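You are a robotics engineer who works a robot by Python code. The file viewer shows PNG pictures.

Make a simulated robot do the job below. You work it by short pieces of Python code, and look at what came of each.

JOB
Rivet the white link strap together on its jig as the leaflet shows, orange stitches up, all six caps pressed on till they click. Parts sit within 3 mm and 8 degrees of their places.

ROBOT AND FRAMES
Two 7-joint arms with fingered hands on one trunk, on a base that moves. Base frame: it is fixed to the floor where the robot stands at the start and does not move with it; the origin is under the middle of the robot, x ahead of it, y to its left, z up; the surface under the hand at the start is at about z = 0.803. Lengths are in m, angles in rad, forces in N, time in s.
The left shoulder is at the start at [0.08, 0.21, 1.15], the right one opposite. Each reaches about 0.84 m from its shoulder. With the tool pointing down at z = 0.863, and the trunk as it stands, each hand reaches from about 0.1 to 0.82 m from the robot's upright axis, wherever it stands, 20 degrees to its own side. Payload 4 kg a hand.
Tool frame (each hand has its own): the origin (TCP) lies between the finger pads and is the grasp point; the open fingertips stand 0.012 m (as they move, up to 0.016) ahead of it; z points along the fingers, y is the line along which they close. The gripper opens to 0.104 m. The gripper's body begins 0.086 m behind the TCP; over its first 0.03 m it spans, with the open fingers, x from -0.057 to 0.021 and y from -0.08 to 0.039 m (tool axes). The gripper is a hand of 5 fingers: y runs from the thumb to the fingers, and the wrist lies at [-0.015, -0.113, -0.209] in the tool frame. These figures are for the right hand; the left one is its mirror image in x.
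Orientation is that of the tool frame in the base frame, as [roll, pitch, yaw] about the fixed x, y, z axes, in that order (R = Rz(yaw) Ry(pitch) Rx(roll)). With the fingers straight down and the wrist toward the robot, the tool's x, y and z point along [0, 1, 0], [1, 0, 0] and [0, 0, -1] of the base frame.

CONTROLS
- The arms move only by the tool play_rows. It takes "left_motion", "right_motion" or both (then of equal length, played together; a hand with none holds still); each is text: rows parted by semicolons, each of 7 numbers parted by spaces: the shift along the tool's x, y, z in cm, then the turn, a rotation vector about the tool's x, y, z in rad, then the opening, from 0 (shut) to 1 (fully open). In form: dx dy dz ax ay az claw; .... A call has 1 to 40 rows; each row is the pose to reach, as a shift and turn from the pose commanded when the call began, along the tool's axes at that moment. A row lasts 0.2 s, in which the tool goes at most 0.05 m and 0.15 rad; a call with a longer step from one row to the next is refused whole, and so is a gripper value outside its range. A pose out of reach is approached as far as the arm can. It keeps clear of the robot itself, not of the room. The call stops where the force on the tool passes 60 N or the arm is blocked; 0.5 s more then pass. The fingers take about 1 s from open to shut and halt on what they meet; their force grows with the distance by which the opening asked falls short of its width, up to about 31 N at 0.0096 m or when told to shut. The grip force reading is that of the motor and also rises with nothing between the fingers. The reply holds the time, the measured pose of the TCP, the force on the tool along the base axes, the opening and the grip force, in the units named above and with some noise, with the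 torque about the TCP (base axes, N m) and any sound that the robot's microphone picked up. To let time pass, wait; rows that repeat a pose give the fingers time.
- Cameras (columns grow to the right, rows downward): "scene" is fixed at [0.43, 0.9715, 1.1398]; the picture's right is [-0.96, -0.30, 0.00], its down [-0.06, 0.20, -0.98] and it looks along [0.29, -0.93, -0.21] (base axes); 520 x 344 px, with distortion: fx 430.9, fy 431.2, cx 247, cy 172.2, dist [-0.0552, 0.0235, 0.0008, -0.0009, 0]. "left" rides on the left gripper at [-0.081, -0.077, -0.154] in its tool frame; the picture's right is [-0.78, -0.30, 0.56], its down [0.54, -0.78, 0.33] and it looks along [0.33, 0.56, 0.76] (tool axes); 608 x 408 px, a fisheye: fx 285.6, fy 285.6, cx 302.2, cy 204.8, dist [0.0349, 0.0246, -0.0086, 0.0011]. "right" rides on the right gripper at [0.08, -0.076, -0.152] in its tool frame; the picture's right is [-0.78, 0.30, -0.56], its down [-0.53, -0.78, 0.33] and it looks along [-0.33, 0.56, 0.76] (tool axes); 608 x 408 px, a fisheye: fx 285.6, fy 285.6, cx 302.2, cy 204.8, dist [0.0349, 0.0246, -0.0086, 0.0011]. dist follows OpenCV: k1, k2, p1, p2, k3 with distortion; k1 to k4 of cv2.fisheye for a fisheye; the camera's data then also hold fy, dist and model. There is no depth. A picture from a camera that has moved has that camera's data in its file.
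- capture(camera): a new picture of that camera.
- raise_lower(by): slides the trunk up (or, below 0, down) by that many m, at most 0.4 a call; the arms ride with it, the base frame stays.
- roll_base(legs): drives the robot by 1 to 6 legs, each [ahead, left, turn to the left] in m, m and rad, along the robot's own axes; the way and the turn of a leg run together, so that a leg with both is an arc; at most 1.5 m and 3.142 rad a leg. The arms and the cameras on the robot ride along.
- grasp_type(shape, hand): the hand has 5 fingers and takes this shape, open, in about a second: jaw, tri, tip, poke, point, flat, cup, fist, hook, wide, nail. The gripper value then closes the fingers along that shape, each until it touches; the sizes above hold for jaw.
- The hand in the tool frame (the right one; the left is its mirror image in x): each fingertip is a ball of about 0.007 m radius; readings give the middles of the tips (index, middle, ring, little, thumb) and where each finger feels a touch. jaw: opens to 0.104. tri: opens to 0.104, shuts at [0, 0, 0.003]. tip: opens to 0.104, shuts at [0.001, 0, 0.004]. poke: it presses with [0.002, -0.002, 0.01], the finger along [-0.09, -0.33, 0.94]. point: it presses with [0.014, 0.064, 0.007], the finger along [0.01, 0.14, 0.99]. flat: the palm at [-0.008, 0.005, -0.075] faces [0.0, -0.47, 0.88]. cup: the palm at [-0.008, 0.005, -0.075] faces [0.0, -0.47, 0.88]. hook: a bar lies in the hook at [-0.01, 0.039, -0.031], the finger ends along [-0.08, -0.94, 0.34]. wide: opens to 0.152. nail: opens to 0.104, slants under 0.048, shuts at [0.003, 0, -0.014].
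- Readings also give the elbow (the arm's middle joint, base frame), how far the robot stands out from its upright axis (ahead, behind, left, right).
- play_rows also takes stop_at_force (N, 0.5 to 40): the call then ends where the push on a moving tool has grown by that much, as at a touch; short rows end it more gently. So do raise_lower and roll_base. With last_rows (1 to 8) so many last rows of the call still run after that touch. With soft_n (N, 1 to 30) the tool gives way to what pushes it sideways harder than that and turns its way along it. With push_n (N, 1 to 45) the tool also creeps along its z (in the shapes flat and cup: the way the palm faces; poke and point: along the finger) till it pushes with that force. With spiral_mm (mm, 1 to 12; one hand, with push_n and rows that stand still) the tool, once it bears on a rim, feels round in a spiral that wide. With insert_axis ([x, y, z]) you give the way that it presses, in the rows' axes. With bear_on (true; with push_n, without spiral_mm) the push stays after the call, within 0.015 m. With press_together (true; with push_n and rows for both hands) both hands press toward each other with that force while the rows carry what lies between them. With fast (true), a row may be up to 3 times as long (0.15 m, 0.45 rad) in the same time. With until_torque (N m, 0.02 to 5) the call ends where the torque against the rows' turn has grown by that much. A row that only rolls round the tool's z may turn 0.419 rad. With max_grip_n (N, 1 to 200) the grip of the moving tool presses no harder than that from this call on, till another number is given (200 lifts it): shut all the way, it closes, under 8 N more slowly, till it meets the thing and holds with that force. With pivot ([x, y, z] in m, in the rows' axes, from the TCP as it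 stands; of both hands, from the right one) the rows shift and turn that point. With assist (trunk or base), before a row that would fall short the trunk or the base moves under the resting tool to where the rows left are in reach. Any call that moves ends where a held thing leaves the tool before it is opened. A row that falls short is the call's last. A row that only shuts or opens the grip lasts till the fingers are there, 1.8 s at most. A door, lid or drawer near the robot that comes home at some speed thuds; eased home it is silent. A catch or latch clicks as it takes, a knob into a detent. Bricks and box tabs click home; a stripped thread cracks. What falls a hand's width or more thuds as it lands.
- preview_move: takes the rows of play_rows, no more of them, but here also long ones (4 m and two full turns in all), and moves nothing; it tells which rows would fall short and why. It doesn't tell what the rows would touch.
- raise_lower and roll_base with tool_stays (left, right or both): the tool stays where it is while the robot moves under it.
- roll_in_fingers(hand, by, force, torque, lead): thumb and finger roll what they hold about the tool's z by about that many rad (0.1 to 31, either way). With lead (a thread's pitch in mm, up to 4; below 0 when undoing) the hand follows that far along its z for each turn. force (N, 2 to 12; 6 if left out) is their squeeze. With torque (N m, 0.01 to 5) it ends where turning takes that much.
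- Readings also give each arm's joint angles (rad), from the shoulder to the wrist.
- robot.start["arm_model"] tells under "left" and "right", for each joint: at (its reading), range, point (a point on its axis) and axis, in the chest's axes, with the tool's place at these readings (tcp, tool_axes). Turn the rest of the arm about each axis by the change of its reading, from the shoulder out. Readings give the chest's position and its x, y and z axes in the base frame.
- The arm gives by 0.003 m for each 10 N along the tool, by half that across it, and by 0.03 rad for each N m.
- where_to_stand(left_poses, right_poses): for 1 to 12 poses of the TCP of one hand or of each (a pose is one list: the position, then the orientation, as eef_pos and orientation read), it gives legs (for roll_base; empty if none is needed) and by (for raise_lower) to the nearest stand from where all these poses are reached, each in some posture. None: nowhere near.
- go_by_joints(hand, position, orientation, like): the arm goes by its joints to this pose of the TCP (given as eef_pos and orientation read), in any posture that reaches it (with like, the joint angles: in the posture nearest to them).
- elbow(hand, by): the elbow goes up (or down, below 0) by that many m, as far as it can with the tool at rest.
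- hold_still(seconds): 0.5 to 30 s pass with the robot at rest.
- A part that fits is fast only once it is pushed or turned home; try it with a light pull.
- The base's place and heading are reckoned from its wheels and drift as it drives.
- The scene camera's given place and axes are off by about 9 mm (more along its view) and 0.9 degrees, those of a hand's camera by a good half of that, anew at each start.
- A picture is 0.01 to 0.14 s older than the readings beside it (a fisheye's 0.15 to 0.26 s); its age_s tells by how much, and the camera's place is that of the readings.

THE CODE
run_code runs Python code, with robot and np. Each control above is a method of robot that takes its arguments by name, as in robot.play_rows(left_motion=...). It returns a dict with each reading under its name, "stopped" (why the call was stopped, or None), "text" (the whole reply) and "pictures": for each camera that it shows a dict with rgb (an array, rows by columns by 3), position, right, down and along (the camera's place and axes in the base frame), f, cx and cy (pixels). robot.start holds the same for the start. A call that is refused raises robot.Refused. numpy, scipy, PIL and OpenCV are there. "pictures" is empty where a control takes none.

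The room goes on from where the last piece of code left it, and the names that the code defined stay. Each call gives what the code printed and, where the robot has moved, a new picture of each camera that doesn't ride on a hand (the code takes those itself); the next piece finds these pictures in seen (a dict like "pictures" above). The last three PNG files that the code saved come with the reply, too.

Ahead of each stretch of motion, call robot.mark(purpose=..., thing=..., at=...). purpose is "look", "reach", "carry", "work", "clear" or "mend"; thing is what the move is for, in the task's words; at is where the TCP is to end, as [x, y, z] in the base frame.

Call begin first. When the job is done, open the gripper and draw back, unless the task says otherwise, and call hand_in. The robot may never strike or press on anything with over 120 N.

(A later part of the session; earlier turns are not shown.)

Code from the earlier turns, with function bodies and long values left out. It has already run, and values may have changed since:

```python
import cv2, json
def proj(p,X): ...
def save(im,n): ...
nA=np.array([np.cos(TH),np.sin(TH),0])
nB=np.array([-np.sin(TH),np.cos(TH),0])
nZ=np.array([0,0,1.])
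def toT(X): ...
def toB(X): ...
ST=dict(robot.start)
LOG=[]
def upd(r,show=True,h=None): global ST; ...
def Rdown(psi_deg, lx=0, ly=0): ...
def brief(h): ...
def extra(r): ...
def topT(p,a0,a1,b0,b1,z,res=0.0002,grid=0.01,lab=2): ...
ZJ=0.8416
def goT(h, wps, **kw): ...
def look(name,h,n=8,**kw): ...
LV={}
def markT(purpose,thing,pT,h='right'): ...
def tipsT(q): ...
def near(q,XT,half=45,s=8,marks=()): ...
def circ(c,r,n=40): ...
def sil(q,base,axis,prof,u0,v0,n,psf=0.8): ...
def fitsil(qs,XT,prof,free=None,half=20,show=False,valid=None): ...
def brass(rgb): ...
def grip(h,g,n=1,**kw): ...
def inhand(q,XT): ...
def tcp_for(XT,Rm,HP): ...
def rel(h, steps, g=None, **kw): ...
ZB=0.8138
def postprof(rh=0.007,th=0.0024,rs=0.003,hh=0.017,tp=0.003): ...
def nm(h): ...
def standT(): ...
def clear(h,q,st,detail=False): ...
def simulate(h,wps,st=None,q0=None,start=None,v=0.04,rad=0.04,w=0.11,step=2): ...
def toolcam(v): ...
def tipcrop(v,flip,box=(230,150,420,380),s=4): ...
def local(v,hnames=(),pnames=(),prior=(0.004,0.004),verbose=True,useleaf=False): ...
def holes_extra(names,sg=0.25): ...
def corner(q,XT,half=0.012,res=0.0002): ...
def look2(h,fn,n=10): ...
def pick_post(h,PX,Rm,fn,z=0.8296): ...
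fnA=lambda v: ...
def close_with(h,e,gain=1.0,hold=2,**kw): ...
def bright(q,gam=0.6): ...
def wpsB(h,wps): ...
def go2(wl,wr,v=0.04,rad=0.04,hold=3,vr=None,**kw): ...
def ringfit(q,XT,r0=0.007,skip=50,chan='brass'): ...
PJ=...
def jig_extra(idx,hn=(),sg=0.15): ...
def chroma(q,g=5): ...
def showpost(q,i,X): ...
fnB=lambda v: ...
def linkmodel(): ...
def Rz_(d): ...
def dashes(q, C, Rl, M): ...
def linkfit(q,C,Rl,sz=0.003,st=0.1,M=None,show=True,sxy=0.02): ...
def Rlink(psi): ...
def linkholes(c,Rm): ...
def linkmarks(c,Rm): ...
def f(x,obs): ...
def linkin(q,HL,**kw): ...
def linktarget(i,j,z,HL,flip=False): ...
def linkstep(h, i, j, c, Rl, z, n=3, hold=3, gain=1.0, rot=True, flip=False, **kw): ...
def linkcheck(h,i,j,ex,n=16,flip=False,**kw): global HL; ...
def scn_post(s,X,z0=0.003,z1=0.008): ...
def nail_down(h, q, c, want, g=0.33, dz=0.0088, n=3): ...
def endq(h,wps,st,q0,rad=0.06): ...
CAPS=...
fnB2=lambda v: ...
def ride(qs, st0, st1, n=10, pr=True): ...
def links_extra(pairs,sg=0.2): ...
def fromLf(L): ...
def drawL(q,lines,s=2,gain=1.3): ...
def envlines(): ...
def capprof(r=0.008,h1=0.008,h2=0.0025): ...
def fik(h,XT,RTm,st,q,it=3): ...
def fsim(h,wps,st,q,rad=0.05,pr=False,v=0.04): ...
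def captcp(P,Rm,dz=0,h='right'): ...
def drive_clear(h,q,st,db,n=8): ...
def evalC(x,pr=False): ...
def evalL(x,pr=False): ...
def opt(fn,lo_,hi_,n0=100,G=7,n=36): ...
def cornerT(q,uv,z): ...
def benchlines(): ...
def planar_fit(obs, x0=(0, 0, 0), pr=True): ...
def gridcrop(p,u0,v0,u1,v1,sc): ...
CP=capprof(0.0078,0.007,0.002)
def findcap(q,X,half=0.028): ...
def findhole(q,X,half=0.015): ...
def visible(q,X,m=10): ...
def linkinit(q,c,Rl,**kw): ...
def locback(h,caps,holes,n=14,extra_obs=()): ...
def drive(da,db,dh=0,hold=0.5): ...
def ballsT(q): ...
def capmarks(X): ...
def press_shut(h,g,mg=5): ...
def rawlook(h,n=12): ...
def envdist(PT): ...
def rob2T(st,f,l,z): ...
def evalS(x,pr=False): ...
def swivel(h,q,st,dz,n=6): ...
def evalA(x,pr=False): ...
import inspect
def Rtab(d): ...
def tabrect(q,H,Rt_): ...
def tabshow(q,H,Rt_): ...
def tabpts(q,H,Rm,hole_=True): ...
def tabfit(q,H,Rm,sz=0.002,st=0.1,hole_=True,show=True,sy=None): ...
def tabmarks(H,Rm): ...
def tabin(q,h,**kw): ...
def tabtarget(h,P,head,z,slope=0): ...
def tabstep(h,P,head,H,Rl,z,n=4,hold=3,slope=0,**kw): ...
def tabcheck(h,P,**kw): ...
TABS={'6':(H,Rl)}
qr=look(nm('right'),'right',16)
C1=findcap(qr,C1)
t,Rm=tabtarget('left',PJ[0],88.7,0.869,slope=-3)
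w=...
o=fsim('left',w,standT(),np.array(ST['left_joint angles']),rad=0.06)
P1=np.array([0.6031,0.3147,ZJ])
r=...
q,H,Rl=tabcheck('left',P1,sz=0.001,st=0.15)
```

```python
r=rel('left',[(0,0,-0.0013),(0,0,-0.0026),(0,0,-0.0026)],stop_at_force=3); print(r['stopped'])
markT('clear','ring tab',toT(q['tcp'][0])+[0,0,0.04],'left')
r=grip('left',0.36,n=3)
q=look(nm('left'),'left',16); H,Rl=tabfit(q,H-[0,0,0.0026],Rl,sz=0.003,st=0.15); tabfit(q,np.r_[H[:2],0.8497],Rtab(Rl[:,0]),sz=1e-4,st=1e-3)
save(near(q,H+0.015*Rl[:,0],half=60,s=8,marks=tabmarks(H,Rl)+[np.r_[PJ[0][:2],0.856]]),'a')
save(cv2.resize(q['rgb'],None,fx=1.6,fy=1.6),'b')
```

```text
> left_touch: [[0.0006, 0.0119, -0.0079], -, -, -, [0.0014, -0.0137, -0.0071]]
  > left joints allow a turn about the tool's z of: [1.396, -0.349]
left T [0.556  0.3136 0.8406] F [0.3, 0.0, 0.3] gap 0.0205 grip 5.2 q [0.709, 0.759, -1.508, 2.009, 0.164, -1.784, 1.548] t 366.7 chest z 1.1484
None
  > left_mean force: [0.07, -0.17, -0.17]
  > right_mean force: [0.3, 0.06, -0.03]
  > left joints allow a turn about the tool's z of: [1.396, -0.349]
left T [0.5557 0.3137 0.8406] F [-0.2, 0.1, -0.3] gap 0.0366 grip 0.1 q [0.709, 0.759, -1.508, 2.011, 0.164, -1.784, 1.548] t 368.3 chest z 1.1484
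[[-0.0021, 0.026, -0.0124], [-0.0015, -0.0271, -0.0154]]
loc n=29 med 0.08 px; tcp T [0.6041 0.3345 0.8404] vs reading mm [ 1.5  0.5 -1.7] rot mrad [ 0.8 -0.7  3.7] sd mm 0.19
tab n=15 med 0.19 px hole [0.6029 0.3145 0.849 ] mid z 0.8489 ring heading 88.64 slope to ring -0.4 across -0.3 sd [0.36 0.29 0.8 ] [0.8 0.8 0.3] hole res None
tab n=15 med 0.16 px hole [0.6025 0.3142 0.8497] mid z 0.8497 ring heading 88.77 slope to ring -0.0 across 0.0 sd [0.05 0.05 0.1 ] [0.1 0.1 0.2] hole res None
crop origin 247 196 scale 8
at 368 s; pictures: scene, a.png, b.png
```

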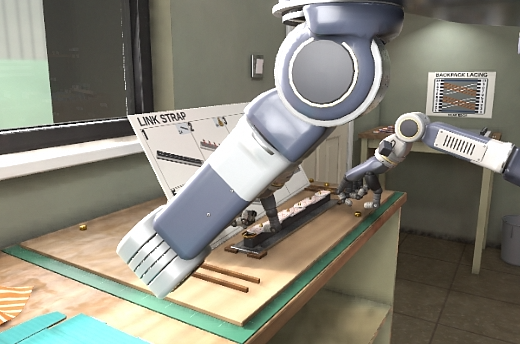

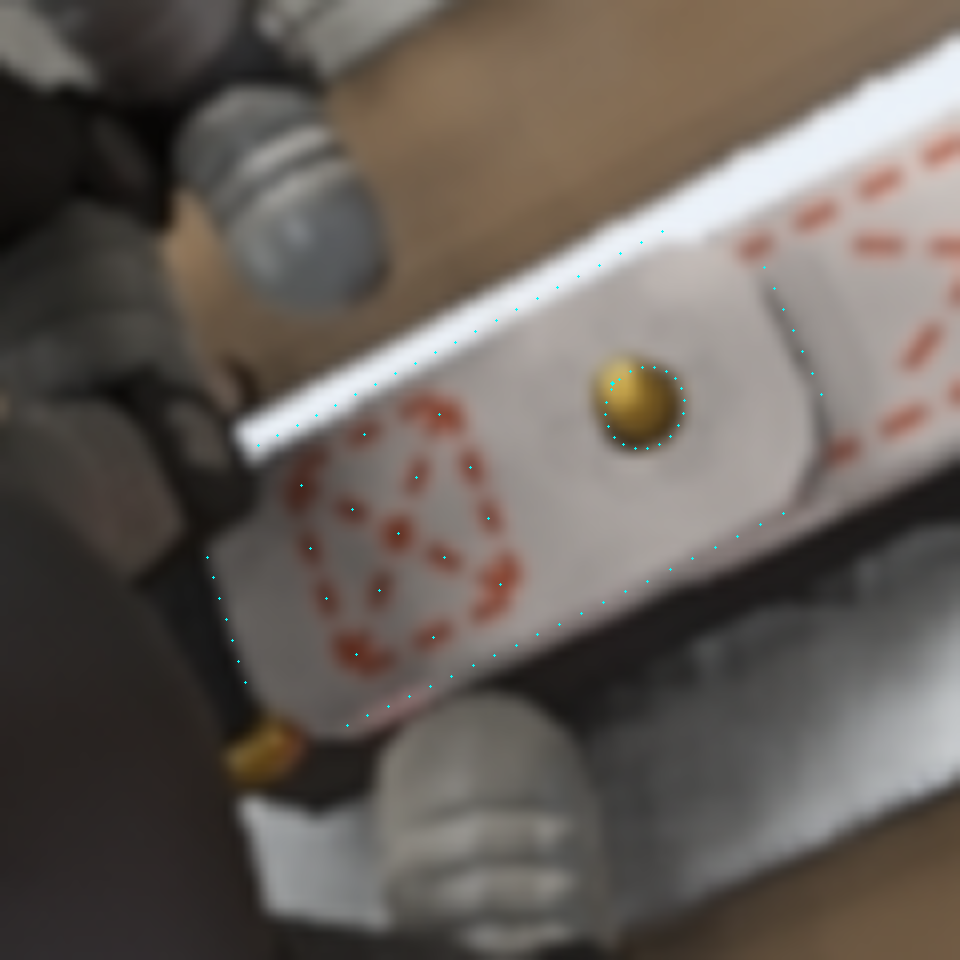

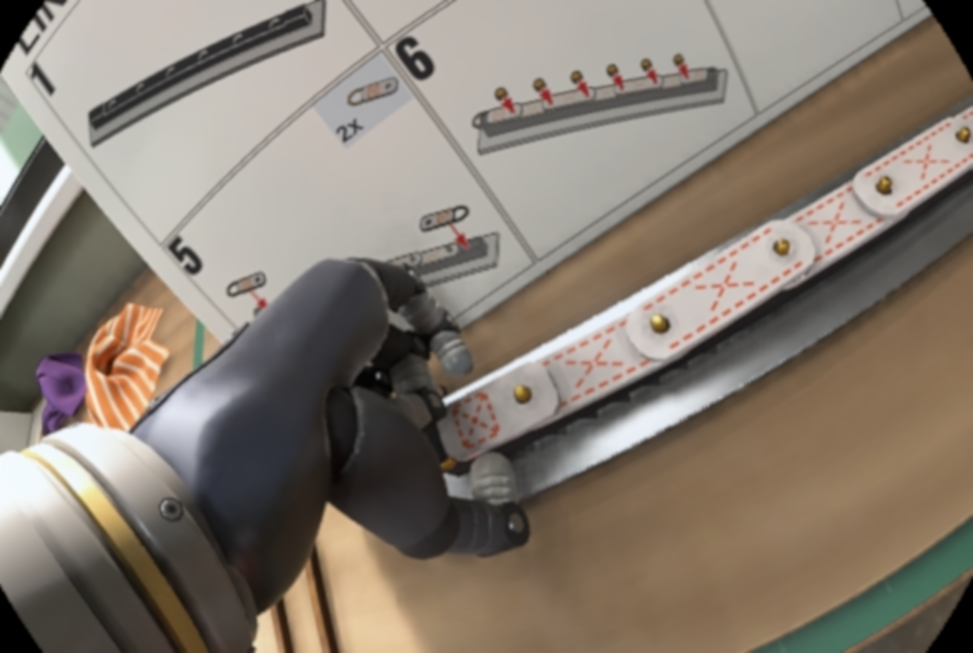

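```python
TABS['1']=(H,Rl); LV['tab1']=q; qa=LV['l_SA']
print(findcap(qa,CAPS['C3']))
save(topT(qa,0.70,0.80,0.47,0.57,ZB+0.008,res=0.00015),'a')
st=standT(); pT=toT(q['tcp'][0]); q0=np.array(ST['left_joint angles'])
for psi in (0,-10,-20,-30):
  for lx,ly in ((0,0),):
    Rc=Rdown(psi,lx,ly); t=captcp(CAPS['C3'],Rc,0,'left')
    w=[(pT+[-0.005,0.005,0.045],None,None),([0.63,0.51,0.89],Rdown(psi-10),None),(t+[-0.01,0.01,0.05],Rc,None),(t,Rc,None)]
    o=fsim('left',w,st,q0,rad=0.06); print(psi,np.round(o[1:],3),o[0].round(2),clear('left',o[0],st,True))
# post tips seen from both sides
for nme in ('tab1','tab6'):
    ims=[]
    for i in range(6):
        P=np.r_[PJ[i][:2],0.8497]
        if visible(LV[nme],P,8): ims.append(cv2.resize(near(LV[nme],P,half=14,s=10,marks=[circ(P,0.0034,16),P+[0,0,0.0063]]),(280,280)))
    save(np.hstack(ims),'b' if nme=='tab1' else 'c')
```

```text
[0.74778016 0.52572704 0.8138    ]
0 [0.041 0.    0.1   0.102] [ 1.41  0.85 -1.6   1.86  0.33 -1.37  0.98] 0.043 hand14-panel (table 0.015)
-10 [0.038 0.    0.1   0.12 ] [ 1.48  0.87 -1.61  1.86  0.44 -1.25  0.78] 0.052 hand12-panel (table 0.015)
-20 [0.035 0.    0.1   0.136] [ 1.52  0.9  -1.62  1.84  0.58 -1.15  0.57] 0.054 hand3-panel (table 0.015)
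-30 [0.034 0.    0.1   0.138] [ 1.55  0.94 -1.62  1.81  0.74 -1.06  0.34] 0.053 hand3-panel (table 0.015)
crop origin 312 232 scale 10
crop origin 396 188 scale 10
crop origin 473 141 scale 10
crop origin 539 103 scale 10
crop origin 10 62 scale 10
crop origin 57 92 scale 10
crop origin 115 130 scale 10
crop origin 188 173 scale 10
crop origin 265 219 scale 10
at 368 s; pictures: a.png, b.png, c.png
```

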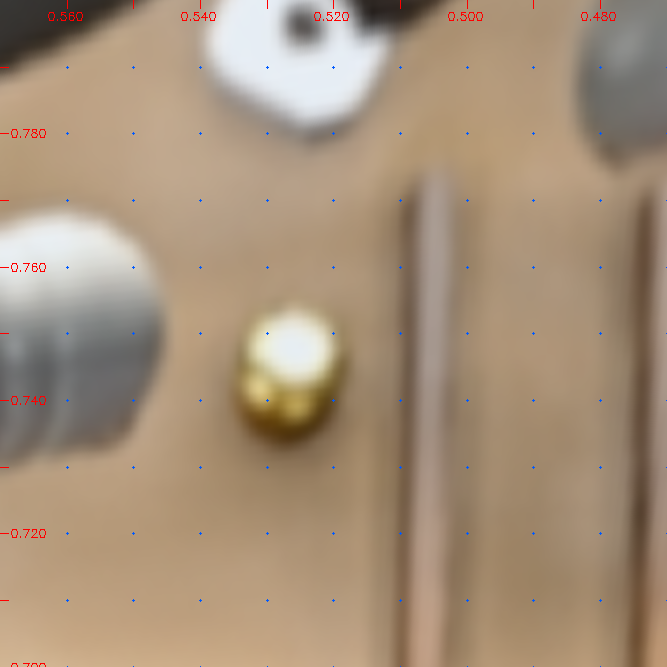

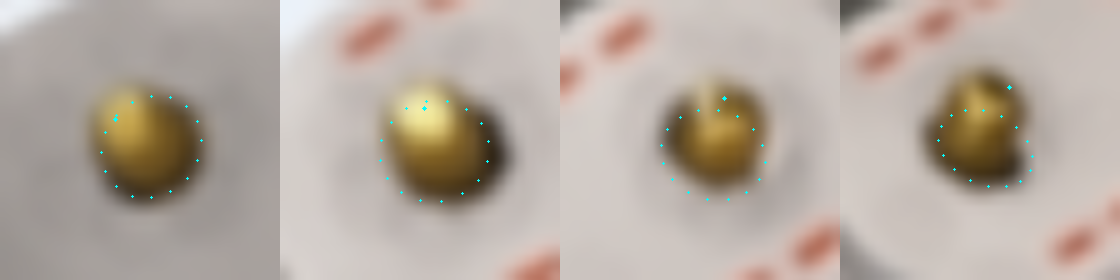

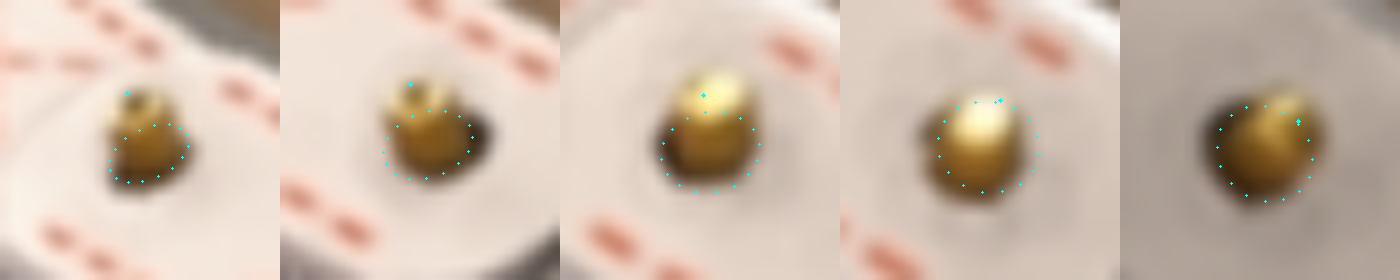

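```python
CAPS['C3']=np.array([0.7472,0.5258,ZB])
Rc=Rdown(-8); t=captcp(CAPS['C3'],Rc,0.022,'left')
w=[(pT+[-0.005,0.005,0.045],None,0.36),([0.635,0.50,0.885],Rdown(-12),0.32),(t+[-0.015,0.0,0.035],Rc,0.28),(t,Rc,0.28)]
o=fsim('left',w,st,q0,rad=0.07,pr=3); print(np.round(o[1:],3))
markT('reach','cap',t,'left')
r=goT('left',w,hold=3,rad=0.07)
ql=look(nm('left'),'left',16); C3=findcap(ql,CAPS['C3']); print(C3)
save(near(ql,C3,half=50,s=8,marks=capmarks(C3)),'a'); save(cv2.resize(ql['rgb'],None,fx=1.6,fy=1.6),'b')
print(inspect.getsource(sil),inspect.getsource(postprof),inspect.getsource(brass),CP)
```

```text
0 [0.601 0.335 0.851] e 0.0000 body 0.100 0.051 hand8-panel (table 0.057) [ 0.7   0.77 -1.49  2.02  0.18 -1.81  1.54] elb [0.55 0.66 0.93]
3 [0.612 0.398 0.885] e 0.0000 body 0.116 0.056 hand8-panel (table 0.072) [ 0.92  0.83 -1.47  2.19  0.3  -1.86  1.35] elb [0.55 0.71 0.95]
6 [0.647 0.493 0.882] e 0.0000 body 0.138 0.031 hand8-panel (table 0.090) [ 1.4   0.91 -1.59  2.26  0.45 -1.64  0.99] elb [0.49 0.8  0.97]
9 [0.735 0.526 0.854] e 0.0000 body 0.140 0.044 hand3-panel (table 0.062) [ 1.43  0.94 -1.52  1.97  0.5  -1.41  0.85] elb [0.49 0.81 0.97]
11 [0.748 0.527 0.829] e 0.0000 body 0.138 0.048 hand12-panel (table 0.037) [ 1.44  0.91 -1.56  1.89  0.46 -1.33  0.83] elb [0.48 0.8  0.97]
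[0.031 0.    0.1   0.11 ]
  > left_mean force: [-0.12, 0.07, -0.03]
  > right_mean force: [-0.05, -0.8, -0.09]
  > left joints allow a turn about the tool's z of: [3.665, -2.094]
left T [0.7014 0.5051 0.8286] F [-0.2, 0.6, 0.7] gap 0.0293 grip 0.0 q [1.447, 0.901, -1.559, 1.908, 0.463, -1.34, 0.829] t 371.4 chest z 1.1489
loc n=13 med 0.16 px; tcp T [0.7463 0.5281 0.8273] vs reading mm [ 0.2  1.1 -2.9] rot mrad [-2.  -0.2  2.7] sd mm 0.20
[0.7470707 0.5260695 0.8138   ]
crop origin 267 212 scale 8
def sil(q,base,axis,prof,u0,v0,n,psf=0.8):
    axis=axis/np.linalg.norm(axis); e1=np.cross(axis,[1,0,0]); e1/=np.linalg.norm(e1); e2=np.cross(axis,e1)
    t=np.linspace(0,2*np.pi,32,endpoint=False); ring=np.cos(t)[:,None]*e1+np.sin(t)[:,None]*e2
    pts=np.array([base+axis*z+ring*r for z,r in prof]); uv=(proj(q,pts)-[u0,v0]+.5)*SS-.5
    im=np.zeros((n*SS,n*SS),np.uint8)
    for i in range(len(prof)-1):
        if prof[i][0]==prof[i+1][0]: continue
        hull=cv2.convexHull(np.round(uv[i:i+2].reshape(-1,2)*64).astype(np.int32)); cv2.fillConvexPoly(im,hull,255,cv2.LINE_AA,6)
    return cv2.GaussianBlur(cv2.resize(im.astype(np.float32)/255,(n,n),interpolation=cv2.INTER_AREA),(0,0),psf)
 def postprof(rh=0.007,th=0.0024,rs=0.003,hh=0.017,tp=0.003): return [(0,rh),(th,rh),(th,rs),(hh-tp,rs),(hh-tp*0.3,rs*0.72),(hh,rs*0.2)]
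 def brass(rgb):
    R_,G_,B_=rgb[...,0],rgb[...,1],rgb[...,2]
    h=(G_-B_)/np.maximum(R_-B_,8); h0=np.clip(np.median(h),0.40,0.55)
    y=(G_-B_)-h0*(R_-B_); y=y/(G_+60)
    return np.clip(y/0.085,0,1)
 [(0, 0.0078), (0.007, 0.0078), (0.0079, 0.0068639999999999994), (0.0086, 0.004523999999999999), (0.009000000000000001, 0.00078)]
at 371 s; pictures: scene, a.png, b.png
```

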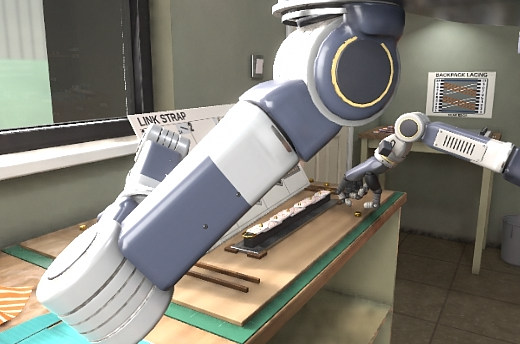

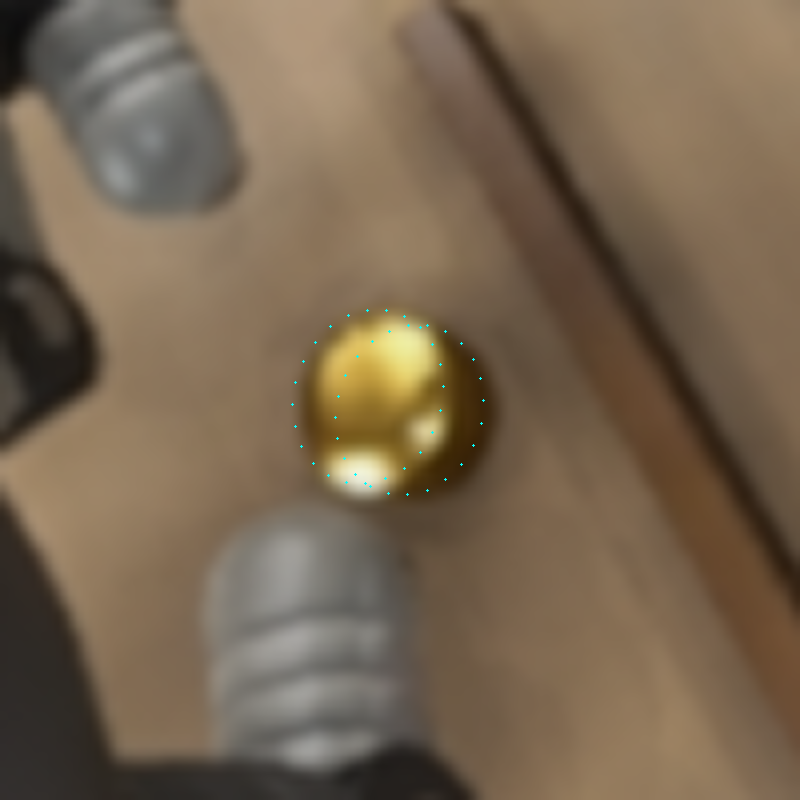

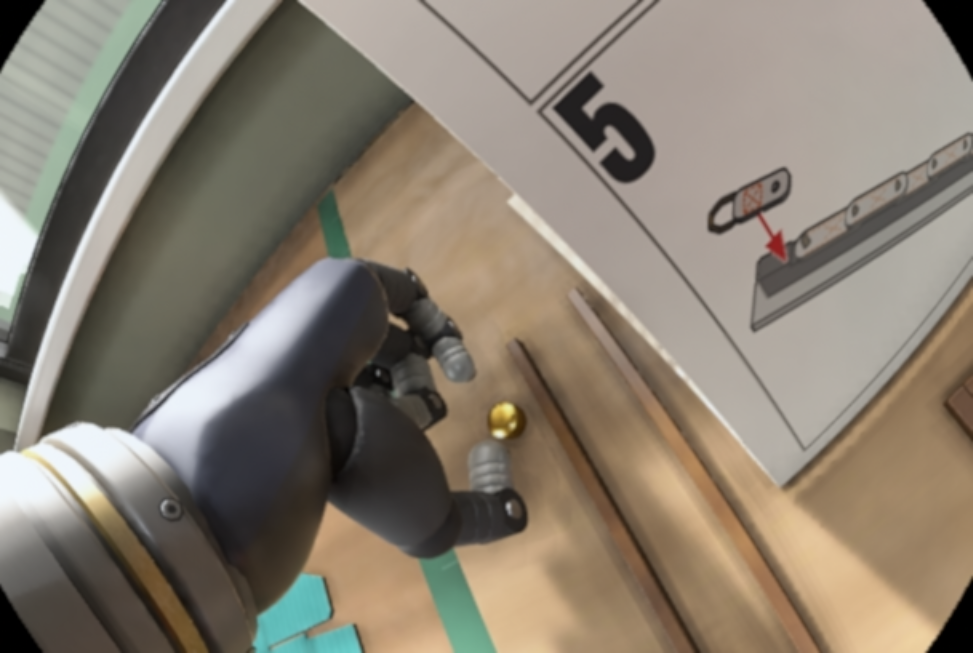

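```python
seen_=set()
for L in LOG:
    if L.get('right_shape')=='nail' and 0.008<L.get('right_finger_gap',1)<0.0135 and L.get('right_gripper_force',0)>1.5:
        print(L['time_s'],L['right_finger_gap'],L['right_gripper_force'],np.array(L['right_fingertips'])[[0,4]].tolist(),L.get('right_touch'),L['right_eef_pos'][2])
def tipfit(qs,P,show=None,zt=0.8562,rs=0.0029):
    # silhouette of the post above the leather; the hole's area is left out
    prof=[(0,rs),(zt-0.8497-0.003,rs),(zt-0.8497-0.0009,rs*0.72),(zt-0.8497,rs*0.2)]; half=14; D=[]; X0=toB(np.r_[P[:2],0.8497])
    for q in qs:
        if not visible(q,np.r_[P[:2],0.853],9): continue
        u=proj(q,X0+[0,0,0.003]); u0,v0=int(u[0])-half,int(u[1])-half; rgb=q['rgbf'][v0:v0+2*half,u0:u0+2*half]
        y=(rgb[...,1]-rgb[...,2])/(rgb[...,1]+25); m=sil(q,X0,nZ,prof,u0,v0,2*half); ring=(cv2.dilate((m>0.2).astype(np.uint8),np.ones((7,7),np.uint8))>0)
        bg=np.median(y[ring&(m<0.02)]); ob=np.clip((y-bg)/0.22,0,1); D.append((q,u0,v0,ob,ring*1.0))
    def f(x): return np.concatenate([((sil(q,X0+(x[0]*nA+x[1]*nB)*1e-3,nZ,prof,u0,v0,2*half)-ob)*w).ravel() for q,u0,v0,ob,w in D])
    if not D: return None
    x=np.zeros(2)
    for it in range(6):
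        r=f(x); J=np.stack([(f(x+0.15*e)-f(x-0.15*e))/0.3 for e in np.eye(2)],1); x=x-np.linalg.solve(J.T@J+0.05*np.eye(2),J.T@r)
    return np.r_[P[:2]+x*1e-3,ZJ]
qs={'tab1':LV['tab1'],'tab6':LV['tab6'],'C1':qr}
for i in range(6):
    print(i,*['%s %s'%(k,None if (o:=tipfit([q_],PJ[i])) is None else ((o-PJ[i])[:2]*1000).round(1)) for k,q_ in qs.items()],'all',((tipfit(list(qs.values()),PJ[i])-PJ[i])[:2]*1000).round(1))
```

```text
213.8 0.0115 3.1 [[0.0038, 0.0112, -0.0138], [0.0036, -0.0167, -0.0142]] [[0.0024, 0.006, -0.0136], None, None, None, [0.0037, -0.0093, -0.0145]] 0.8149
215.0 0.0116 2.7 [[0.0038, 0.0112, -0.0138], [0.0036, -0.0167, -0.0142]] [[0.0032, 0.0061, -0.0131], None, None, None, [0.003, -0.0099, -0.0144]] 0.8412
217.6 0.0116 3.3 [[0.0038, 0.0112, -0.0138], [0.0036, -0.0167, -0.0142]] [[0.003, 0.0056, -0.0128], None, None, None, [0.003, -0.0098, -0.0137]] 0.8405
218.1 0.0116 2.5 [[0.0038, 0.0112, -0.0138], [0.0036, -0.0167, -0.0142]] [[0.0028, 0.0057, -0.013], None, None, None, [0.0026, -0.0093, -0.0142]] 0.8409
222.1 0.0116 3.3 [[0.0038, 0.0112, -0.0138], [0.0036, -0.0167, -0.0142]] [[0.0028, 0.0063, -0.0131], None, None, None, [0.0035, -0.01, -0.0147]] 0.8136
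223.2 0.0119 3.0 [[0.0038, 0.0112, -0.0138], [0.0031, -0.0149, -0.0144]] [[0.003, 0.0061, -0.013], None, None, None, [0.0032, -0.0088, -0.014]] 0.8059
240.3 0.0113 3.8 [[0.0035, 0.0121, -0.0136], [0.0028, -0.0143, -0.0151]] [[0.0023, 0.0073, -0.0126], None, None, None, [0.0039, -0.0086, -0.0136]] 0.8168
241.6 0.0113 2.9 [[0.0035, 0.0121, -0.0136], [0.0028, -0.0143, -0.0151]] [[0.002, 0.0065, -0.0118], None, None, None, [0.0035, -0.0092, -0.0141]] 0.8439
243.7 0.0118 3.1 [[0.0035, 0.0121, -0.0136], [0.0028, -0.0143, -0.0151]] [[0.0018, 0.0068, -0.0116], None, None, None, [0.0028, -0.0094, -0.0146]] 0.8435
244.2 0.0118 3.1 [[0.0035, 0.0121, -0.0136], [0.0028, -0.0143, -0.0151]] [[0.0024, 0.0064, -0.0113], None, None, None, [0.0029, -0.0101, -0.0143]] 0.844
246.3 0.0118 3.3 [[0.0035, 0.0121, -0.0136], [0.0028, -0.0143, -0.0151]] [[0.0018, 0.0071, -0.0119], None, None, None, [0.0028, -0.0089, -0.0138]] 0.8434
249.9 0.0118 3.4 [[0.0035, 0.0121, -0.0136], [0.0028, -0.0143, -0.0151]] [[0.002, 0.0062, -0.012], None, None, None, [0.0023, -0.0091, -0.0134]] 0.8137
251.0 0.0119 2.9 [[0.0035, 0.0121, -0.0136], [0.0028, -0.0143, -0.0151]] [[0.0016, 0.0071, -0.0123], None, None, None, [0.0031, -0.0089, -0.0142]] 0.8071
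Traceback (most recent call last):
  File "code243", line 21, in <module>
    print(i,*['%s %s'%(k,None if (o:=tipfit([q_],PJ[i])) is None else ((o-PJ[i])[:2]*1000).round(1)) for k,q_ in qs.items()],'all',((tipfit(list(qs.values()),PJ[i])-PJ[i])[:2]*1000).round(1))
                                                                                                                                     ~~~~~~~~~~~~~~~~~~~~~~~~~~~~~~~^~~~~~
TypeError: unsupported operand type(s) for -: 'NoneType' and 'float'
at 371 s; pictures: none, as the robot has not moved
```

```python
qs={'tab1':LV['tab1'],'tab6':LV['tab6'],'C1':qr}
def dd_(o,i): return None if o is None else ((o-PJ[i])[:2]*1000).round(1)
for i in range(6):
    print(i,*['%s %s'%(k,dd_(tipfit([q_],PJ[i]),i)) for k,q_ in qs.items()],'all',dd_(tipfit(list(qs.values()),PJ[i]),i))
print(PJ)
```

```text
0 tab1 None tab6 None C1 None all None
1 tab1 [-0.6 -0.3] tab6 None C1 None all [-0.6 -0.3]
2 tab1 [ 0.  -0.1] tab6 [-0.1 -1.2] C1 [-0.3 -0.7] all [ 0.1 -0.5]
3 tab1 [0.6 1.1] tab6 [ 0.3 -0. ] C1 [0.2 0.3] all [0.6 0.4]
4 tab1 None tab6 [-1.9  0.3] C1 [-1.8  0.9] all [-1.8  0.5]
5 tab1 None tab6 [-0.4  0.4] C1 None all [-0.4  0.4]
{2: array([0.6006    , 0.1956    , 0.84134755]), 3: array([0.5983    , 0.1358    , 0.84136423]), 4: array([0.5983    , 0.0762    , 0.84137995]), 5: array([0.5956    , 0.0167    , 0.84139094]), 1: array([0.6006    , 0.255     , 0.84133139]), 0: array([0.6029    , 0.3146    , 0.84161808])}
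at 371 s; pictures: none, as the robot has not moved
```

```python
PP={0:np.array([0.6028,0.3145,ZJ]),1:np.array([0.6001,0.2547,ZJ]),2:np.array([0.6007,0.1951,ZJ]),3:np.array([0.5988,0.1361,ZJ]),4:np.array([0.5966,0.0766,ZJ]),5:np.array([0.5953,0.0171,ZJ])}
def debias(q,X,by=0.0005):
    d=(toT(q['position'])-X)[:2]; return X+np.r_[d/np.linalg.norm(d)*by,0]
def cap_down(h,q,C,g=0.28,dz=0.0003):
    sx=1 if h=='right' else -1; p,Rt=q['tcp']; want=np.array([sx*0.003,-0.001,-0.0140+0.007+dz]); d=toT(Rt@(inhand(q,C)-want)); print('shift mm',(d*1000).round(1))
    return rel(h,[(d[0]*min(1,f*1.8),d[1]*min(1,f*1.8),d[2]*f,g) for f in (0.3,0.6,0.85,1,1,1)])
qr=look(nm('right'),'right',16); C1=debias(qr,findcap(qr,C1)); print(C1)
markT('reach','cap',captcp(C1,Rdown(-5)))
r=cap_down('right',qr,C1)
qr=look(nm('right'),'right',16); C1b=debias(qr,fitsil(qr,C1,CP,half=22)); print(C1b,'in hand',(inhand(qr,C1b)*1000).round(1),tipsT(qr).round(4))
save(near(qr,C1b,half=40,s=10,marks=capmarks(C1b)),'a')
```

```text
loc n=40 med 0.07 px; tcp T [0.487  0.0385 0.8289] vs reading mm [2.5 2.4 0.5] rot mrad [-2.   1.2 -1.6] sd mm 0.36
[0.48643611 0.03988299 0.8138    ]
shift mm [  0.1  -1.7 -21.8]
  > left_mean force: [-0.2, -0.02, -0.48]
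  > right_mean force: [-0.41, -0.27, -0.2]
  > right joints allow a turn about the tool's z of: [1.745, -2.967]
right T [0.4345 0.0155 0.8063] F [0.3, -0.8, 0.3] gap 0.0297 grip 0.0 q [1.077, 0.803, -1.386, 1.691, 0.838, -1.141, -0.044] t 372.8 chest z 1.1492
loc n=39 med 0.07 px; tcp T [0.4869 0.0366 0.8086] vs reading mm [2.1 2.2 0.8] rot mrad [-1.8  2.  -2. ] sd mm 0.34
[0.48610877 0.04000937 0.8138    ] in hand [ 3.3 -1.  -5.2] [[0.5093 0.0369 0.8222]
 [0.465  0.0405 0.8239]]
crop origin 257 208 scale 10
at 373 s; pictures: scene, a.png
```

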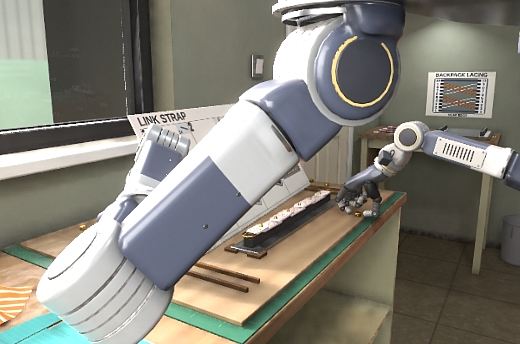

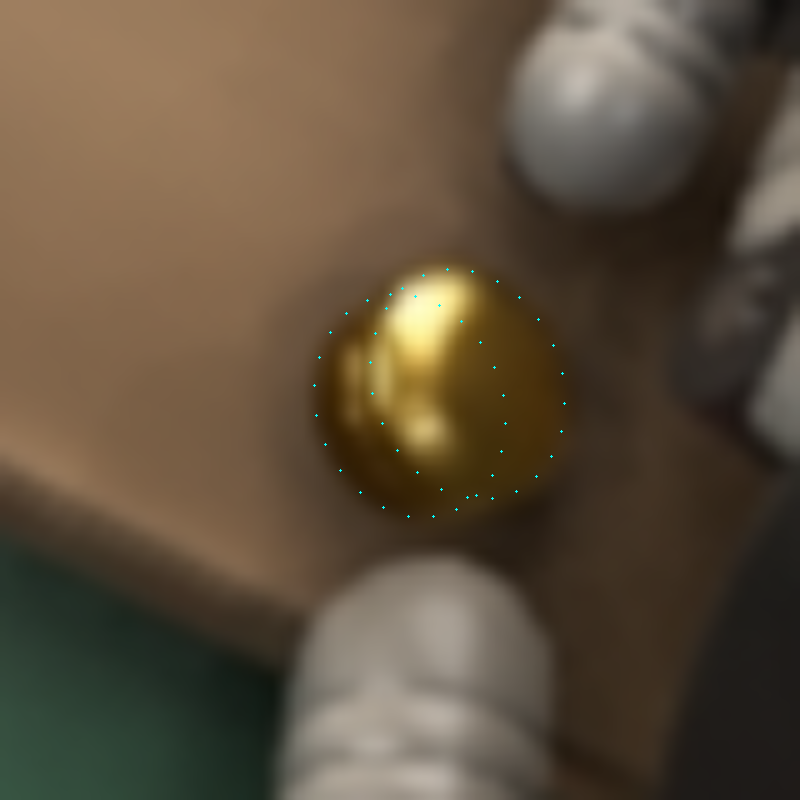

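```python
r=press_shut('right',0.28)
qr=look(nm('right'),'right',16); C1b=debias(qr,fitsil(qr,C1b,CP,half=22)); print(C1b,'in hand',(inhand(qr,C1b)*1000).round(1),tipsT(qr).round(4))
LV['c1_grip']=qr
save(near(qr,C1b,half=40,s=10,marks=capmarks(C1b)),'a')
```

```text
> left_mean force: [-0.11, -0.18, -0.13]
  > right_mean force: [0.51, -0.46, 1.28]
  > right_touch: [[0.0059, 0.0187, -0.0068], -, -, -, -]
  > right joints allow a turn about the tool's z of: [1.745, -2.967]
right T [0.4345 0.0149 0.8052] F [0.6, -1.1, 3.9] gap 0.0303 grip 0.0 q [1.08, 0.799, -1.388, 1.689, 0.838, -1.136, -0.049] t 373.6 chest z 1.1493
[[0.0021, 0.0223, -0.0137], [0.0021, -0.0221, -0.0153]]
  > left_mean force: [0.17, 0.19, -0.03]
  > right_mean force: [0.91, -0.43, 3.29]
  > right_touch: [[0.0054, 0.0114, -0.0092], -, -, -, [0.0024, -0.008, -0.0137]]
  > right joints allow a turn about the tool's z of: [1.745, -2.967]
right T [0.4344 0.0151 0.8054] F [0.1, -0.9, 3.7] gap 0.0135 grip 5.0 q [1.08, 0.799, -1.388, 1.691, 0.838, -1.136, -0.047] t 374.7 chest z 1.1493
[[0.0024, 0.0133, -0.0141], [0.0028, -0.0144, -0.0148]]
loc n=39 med 0.07 px; tcp T [0.4876 0.0372 0.8067] vs reading mm [ 2.9  3.2 -0.2] rot mrad [ 0.3  1.6 -2.5] sd mm 0.36
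[0.48781303 0.0398967  0.8138    ] in hand [ 2.7  0.  -7.1] [[0.501  0.0385 0.8208]
 [0.4734 0.0412 0.8215]]
crop origin 260 206 scale 10
at 375 s; pictures: scene, a.png
```

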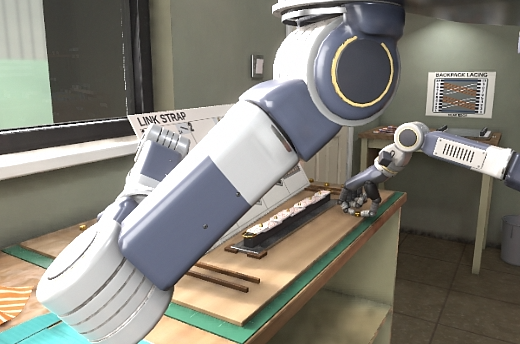

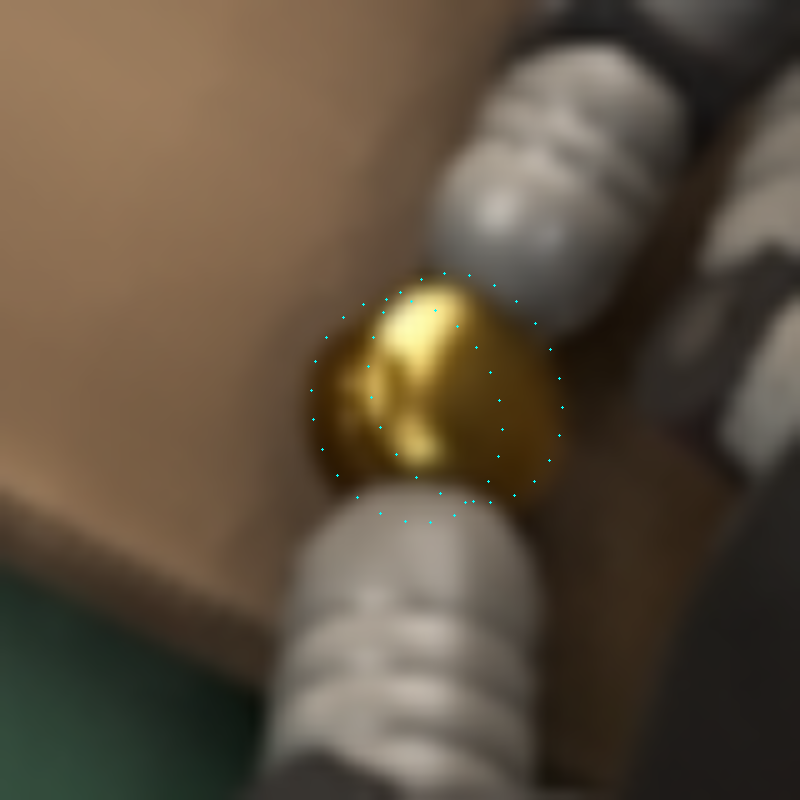

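```python
HC={'right':np.array([0.0027,-0.0006,-0.007])}
pT=toT(qr['tcp'][0]); Rc=Rdown(-5); t=tcp_for(np.r_[PP[2][:2],0.868],Rc,HC['right']); print(t)
markT('carry','cap',t)
r=rel('right',[(0,0,0.003),(0,0,0.009),(0,0,0.017)])
w=[(pT+[0.0,0.005,0.07],None,None),(t+[-0.02,-0.025,0.018],Rc,None),(t,Rc,None)]
print(fsim('right',w,standT(),np.array(ST['right_joint angles']),pr=3)[1:])
r=goT('right',w,hold=3)
q=look(nm('right'),'right',20); p,Rt=q['tcp']; X=toT(p+Rt@HC['right']); print(X,q['tips'][[0,4]])
save(near(q,X-[0,0,0.005],half=40,s=11,marks=capmarks(X)+[circ(np.r_[PP[2][:2],0.8497],0.0034,16),np.r_[PP[2][:2],0.856]]),'a')
```

```text
[0.6010624  0.19235798 0.861     ]
  > right_touch: [[0.0038, 0.0073, -0.0136], -, -, -, [0.0033, -0.0076, -0.0147]]
  > right joints allow a turn about the tool's z of: [1.571, -2.967]
right T [0.4353 0.0148 0.8197] F [-0.6, -0.9, 0.2] gap 0.0115 grip 5.0 q [1.063, 0.827, -1.36, 1.712, 0.853, -1.175, -0.026] t 375.8 chest z 1.1492
0 [0.485 0.036 0.831] e 0.0000 body 0.123 0.168 hand8-panel (table 0.039) [ 1.05  0.84 -1.35  1.72  0.86 -1.19 -0.01] elb [0.08 0.04 0.95]
3 [0.518 0.083 0.877] e 0.0000 body 0.120 0.153 hand8-panel (table 0.085) [ 0.85  0.94 -1.27  1.78  0.83 -1.3   0.22] elb [0.13 0.02 0.97]
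6 [0.585 0.172 0.874] e 0.0000 body 0.101 0.088 hand8-panel (table 0.082) [ 0.49  0.99 -1.26  1.67  0.68 -1.32  0.5 ] elb [0.22 0.04 0.98]
8 [0.601 0.192 0.861] e 0.0000 body 0.095 0.066 hand8-panel (table 0.069) [ 0.4   0.98 -1.27  1.61  0.64 -1.29  0.55] elb [0.24 0.05 0.98]
(np.float64(0.06610487657168031), np.float64(3.4009251021411043e-09), np.float64(0.09518802185350168), np.float64(0.6874288592429654))
  > left_mean force: [-0.14, 0.38, 0.1]
  > right_mean force: [0.55, -0.16, 0.14]
  > right_touch: [[0.0035, 0.007, -0.0131], -, -, -, [0.0032, -0.0091, -0.0153]]
  > right joints allow a turn about the tool's z of: [2.793, -2.443]
right T [0.55   0.1709 0.8616] F [0.7, -0.1, 0.1] gap 0.0114 grip 4.5 q [0.422, 0.974, -1.272, 1.641, 0.635, -1.295, 0.552] t 378.4 chest z 1.1481
loc n=75 med 0.06 px; tcp T [0.5998 0.1939 0.8627] vs reading mm [ 1.3  2.7 -0.4] rot mrad [-0.6  0.9 -2.6] sd mm 0.09
[0.59942199 0.19660759 0.86967778] [[ 0.003   0.0117 -0.0142]
 [ 0.003  -0.0136 -0.0149]]
crop origin 256 208 scale 11
at 378 s; pictures: scene, a.png
```

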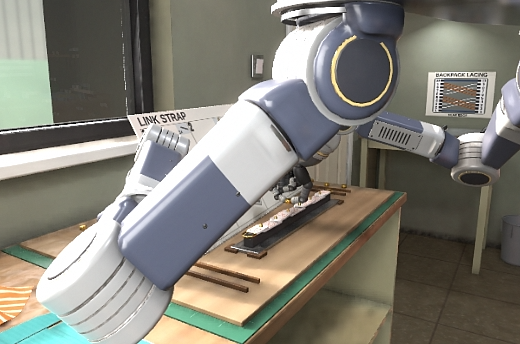

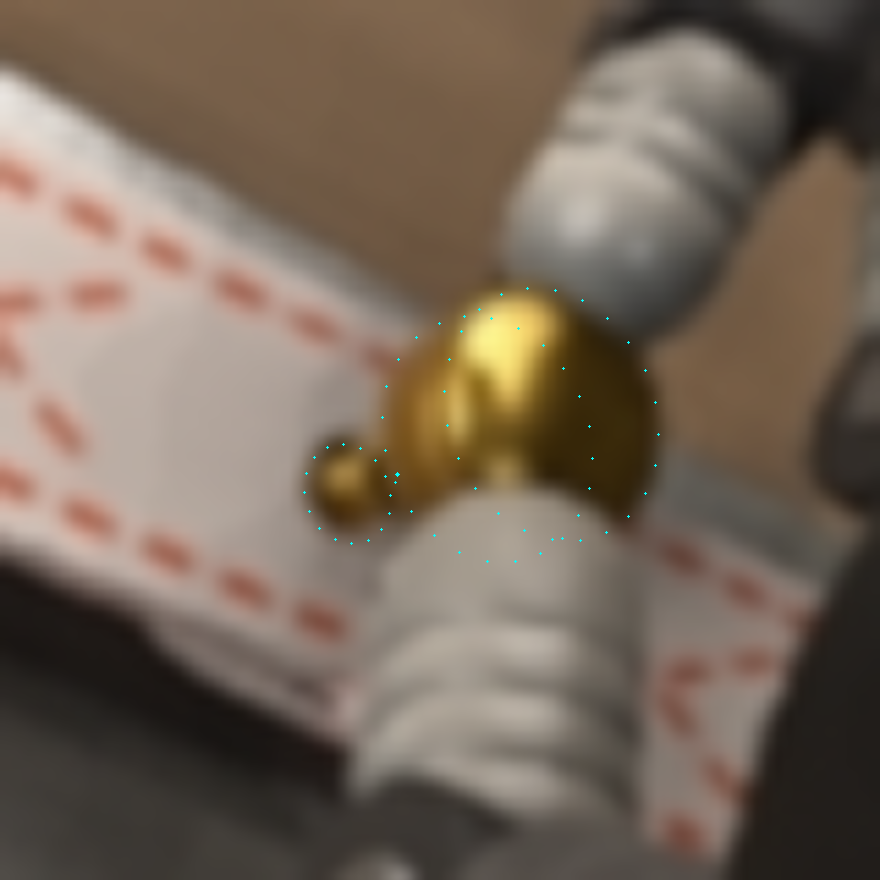

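```python
HC['right']=np.array([0.003,-0.0009,-0.007])
def capX(q,h): p,Rt=q['tcp']; return toT(p+Rt@HC[h])
def capshow(q,h,i,nme='a'):
    X=capX(q,h); print('cap base',X.round(4),'minus post mm',((X-PP[i])[:2]*1000).round(2),'tips',q['tips'][[0,4]].tolist())
    save(near(q,X,half=40,s=11,marks=capmarks(X)+[circ(np.r_[PP[i][:2],0.8497],0.0034,16),np.r_[PP[i][:2],0.856]]),nme); return X
def capstep(h,q,i,z,fs=(0.35,0.7,1,1,1,1),lat=1.8,**kw):
    d=np.r_[PP[i][:2],z]-capX(q,h); return rel(h,[(d[0]*min(1,f*lat),d[1]*min(1,f*lat),d[2]*f) for f in fs],**kw)
r=capstep('right',q,2,0.8580)
q=look(nm('right'),'right',20); X=capshow(q,'right',2)
```

```text
> left_mean force: [0.39, 0.28, -0.03]
  > right_mean force: [-0.28, -0.24, 0.15]
  > right_touch: [[0.0035, 0.0066, -0.0134], -, -, -, [0.0033, -0.0076, -0.0153]]
  > right joints allow a turn about the tool's z of: [2.793, -2.443]
right T [0.5513 0.1673 0.8492] F [0.2, -0.9, 0.9] gap 0.0114 grip 5.6 q [0.431, 0.951, -1.285, 1.621, 0.62, -1.264, 0.536] t 379.7 chest z 1.1481
loc n=69 med 0.06 px; tcp T [0.6012 0.1907 0.8507] vs reading mm [ 1.3  3.2 -0. ] rot mrad [-0.3  1.  -2.1] sd mm 0.09
cap base [0.6005 0.1938 0.8577] minus post mm [-0.19 -1.32] tips [[0.003, 0.0117, -0.0142], [0.003, -0.0136, -0.0149]]
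crop origin 259 207 scale 11
at 380 s; pictures: scene, a.png
```

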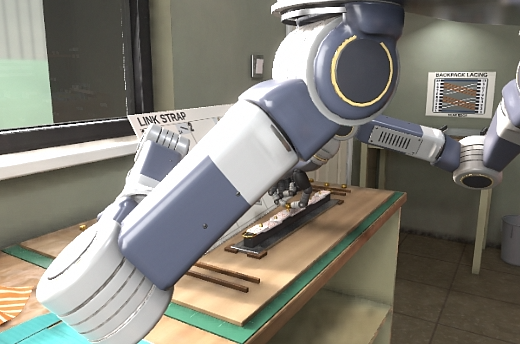

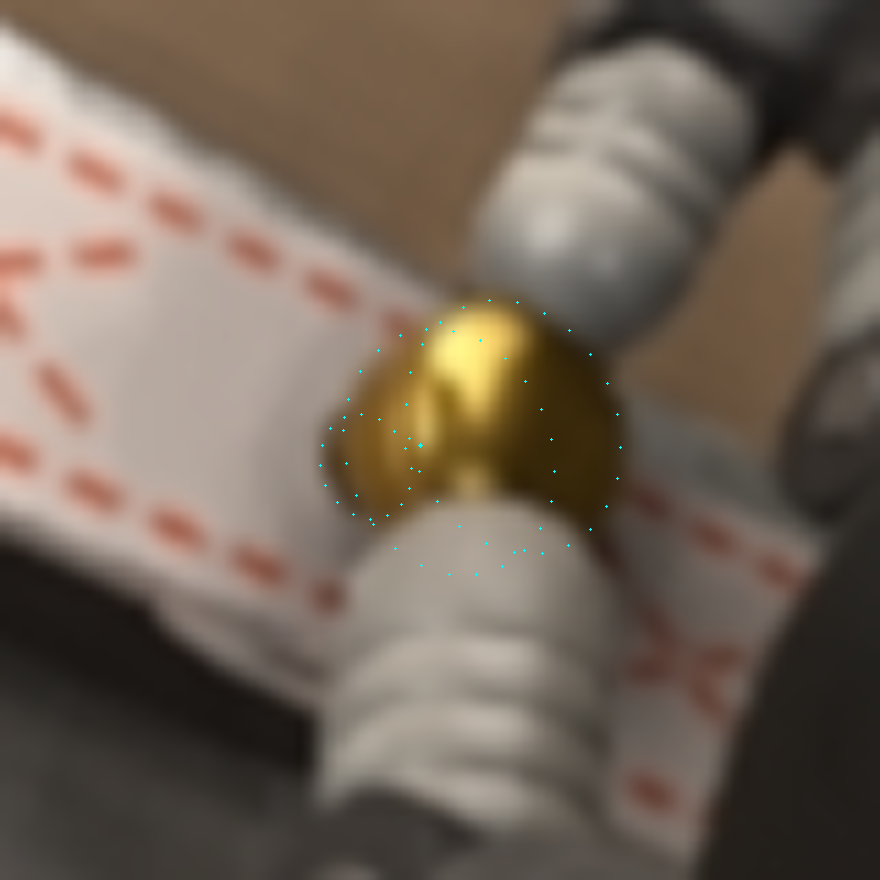

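```python
r=rel('right',[(0.0002,0.0011,0),(0.0002,0.0011,-0.0008),(0.0002,0.0011,-0.002),(0.0002,0.0011,-0.0032),(0.0002,0.0011,-0.004),(0.0002,0.0011,-0.004),(0.0002,0.0011,-0.004)],stop_at_force=2.5); print(r['stopped'])
q=look(nm('right'),'right',20); X=capshow(q,'right',2)
```

```text
> left_mean force: [-0.12, -0.46, 0.27]
  > right_mean force: [0.11, -0.25, -0.17]
  > right_touch: [[0.0031, 0.0067, -0.0145], -, -, -, [0.0023, -0.0096, -0.0148]]
  > right joints allow a turn about the tool's z of: [1.396, -2.443]
right T [0.5508 0.1691 0.845 ] F [-1.6, 1.0, 0.3] gap 0.0114 grip 4.8 q [0.433, 0.941, -1.29, 1.616, 0.611, -1.253, 0.534] t 381.4 chest z 1.1481
None
loc n=70 med 0.05 px; tcp T [0.601  0.1914 0.8466] vs reading mm [1.7 2.1 0.1] rot mrad [-0.1  0.4 -2.3] sd mm 0.09
cap base [0.6003 0.1945 0.8536] minus post mm [-0.37 -0.62] tips [[0.003, 0.0117, -0.0142], [0.0028, -0.015, -0.015]]
crop origin 259 207 scale 11
at 381 s; pictures: scene, a.png
```

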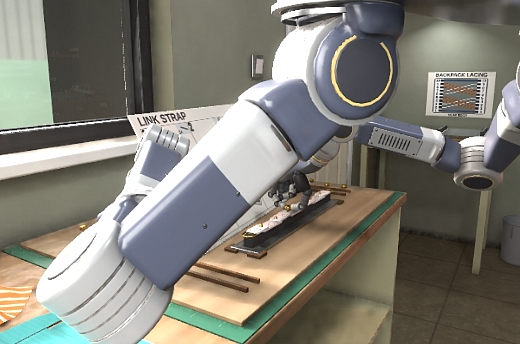

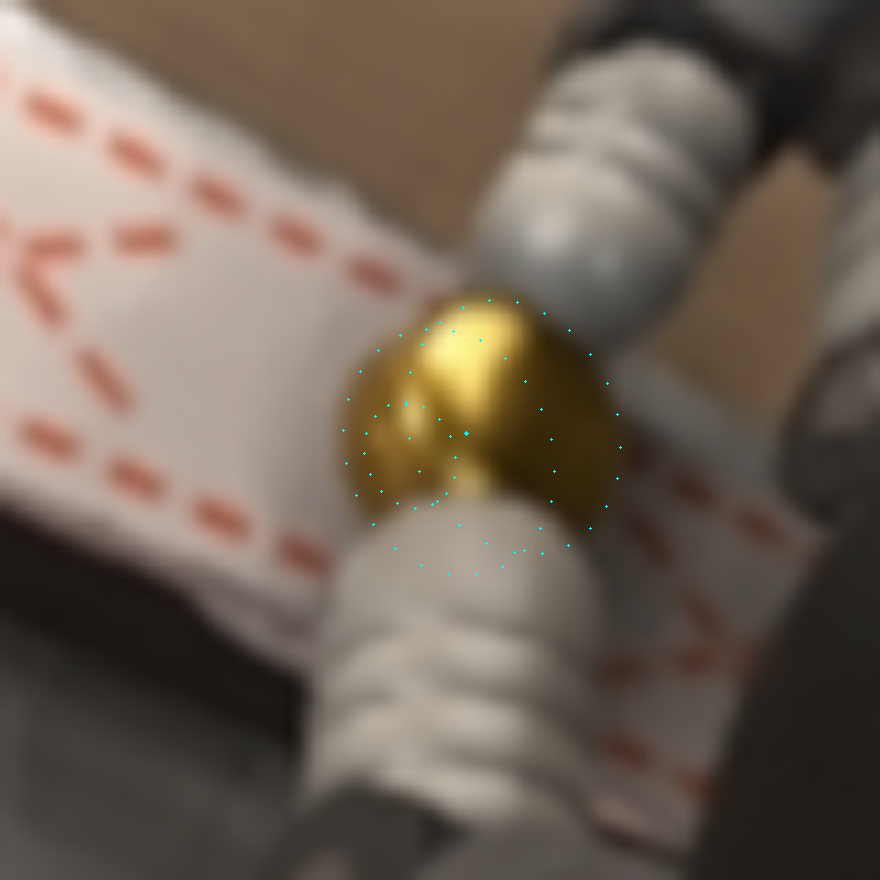

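```python
r=rel('right',[(0.0001,0.0003,-0.0006*k) for k in range(1,7)]+[(0.0001,0.0003,-0.0036)]*2,stop_at_force=2.0); print(r['stopped']); print([l for l in r['text'].split('\n') if 'sound' in l or 'click' in l])
q=look(nm('right'),'right',20); X=capshow(q,'right',2)
```

```text
> left_mean force: [0.07, -0.01, -0.07]
  > right_mean force: [0.32, -0.28, 0.86]
  > right_touch: [[0.0028, 0.0076, -0.0141], -, -, -, [0.0041, -0.0089, -0.0147]]
  > right joints allow a turn about the tool's z of: [1.396, -2.443]
right T [0.5518 0.1691 0.8412] F [0.3, -0.1, 1.4] gap 0.0115 grip 5.5 q [0.433, 0.935, -1.293, 1.609, 0.606, -1.244, 0.532] t 383.5 chest z 1.1481
None
[]
loc n=71 med 0.05 px; tcp T [0.6017 0.1911 0.8429] vs reading mm [1.4 1.7 0.2] rot mrad [ 0.   0.5 -2.1] sd mm 0.09
cap base [0.6011 0.1941 0.85  ] minus post mm [ 0.35 -1.01] tips [[0.0038, 0.012, -0.0135], [0.0028, -0.015, -0.015]]
crop origin 259 207 scale 11
at 384 s; pictures: scene, a.png
```

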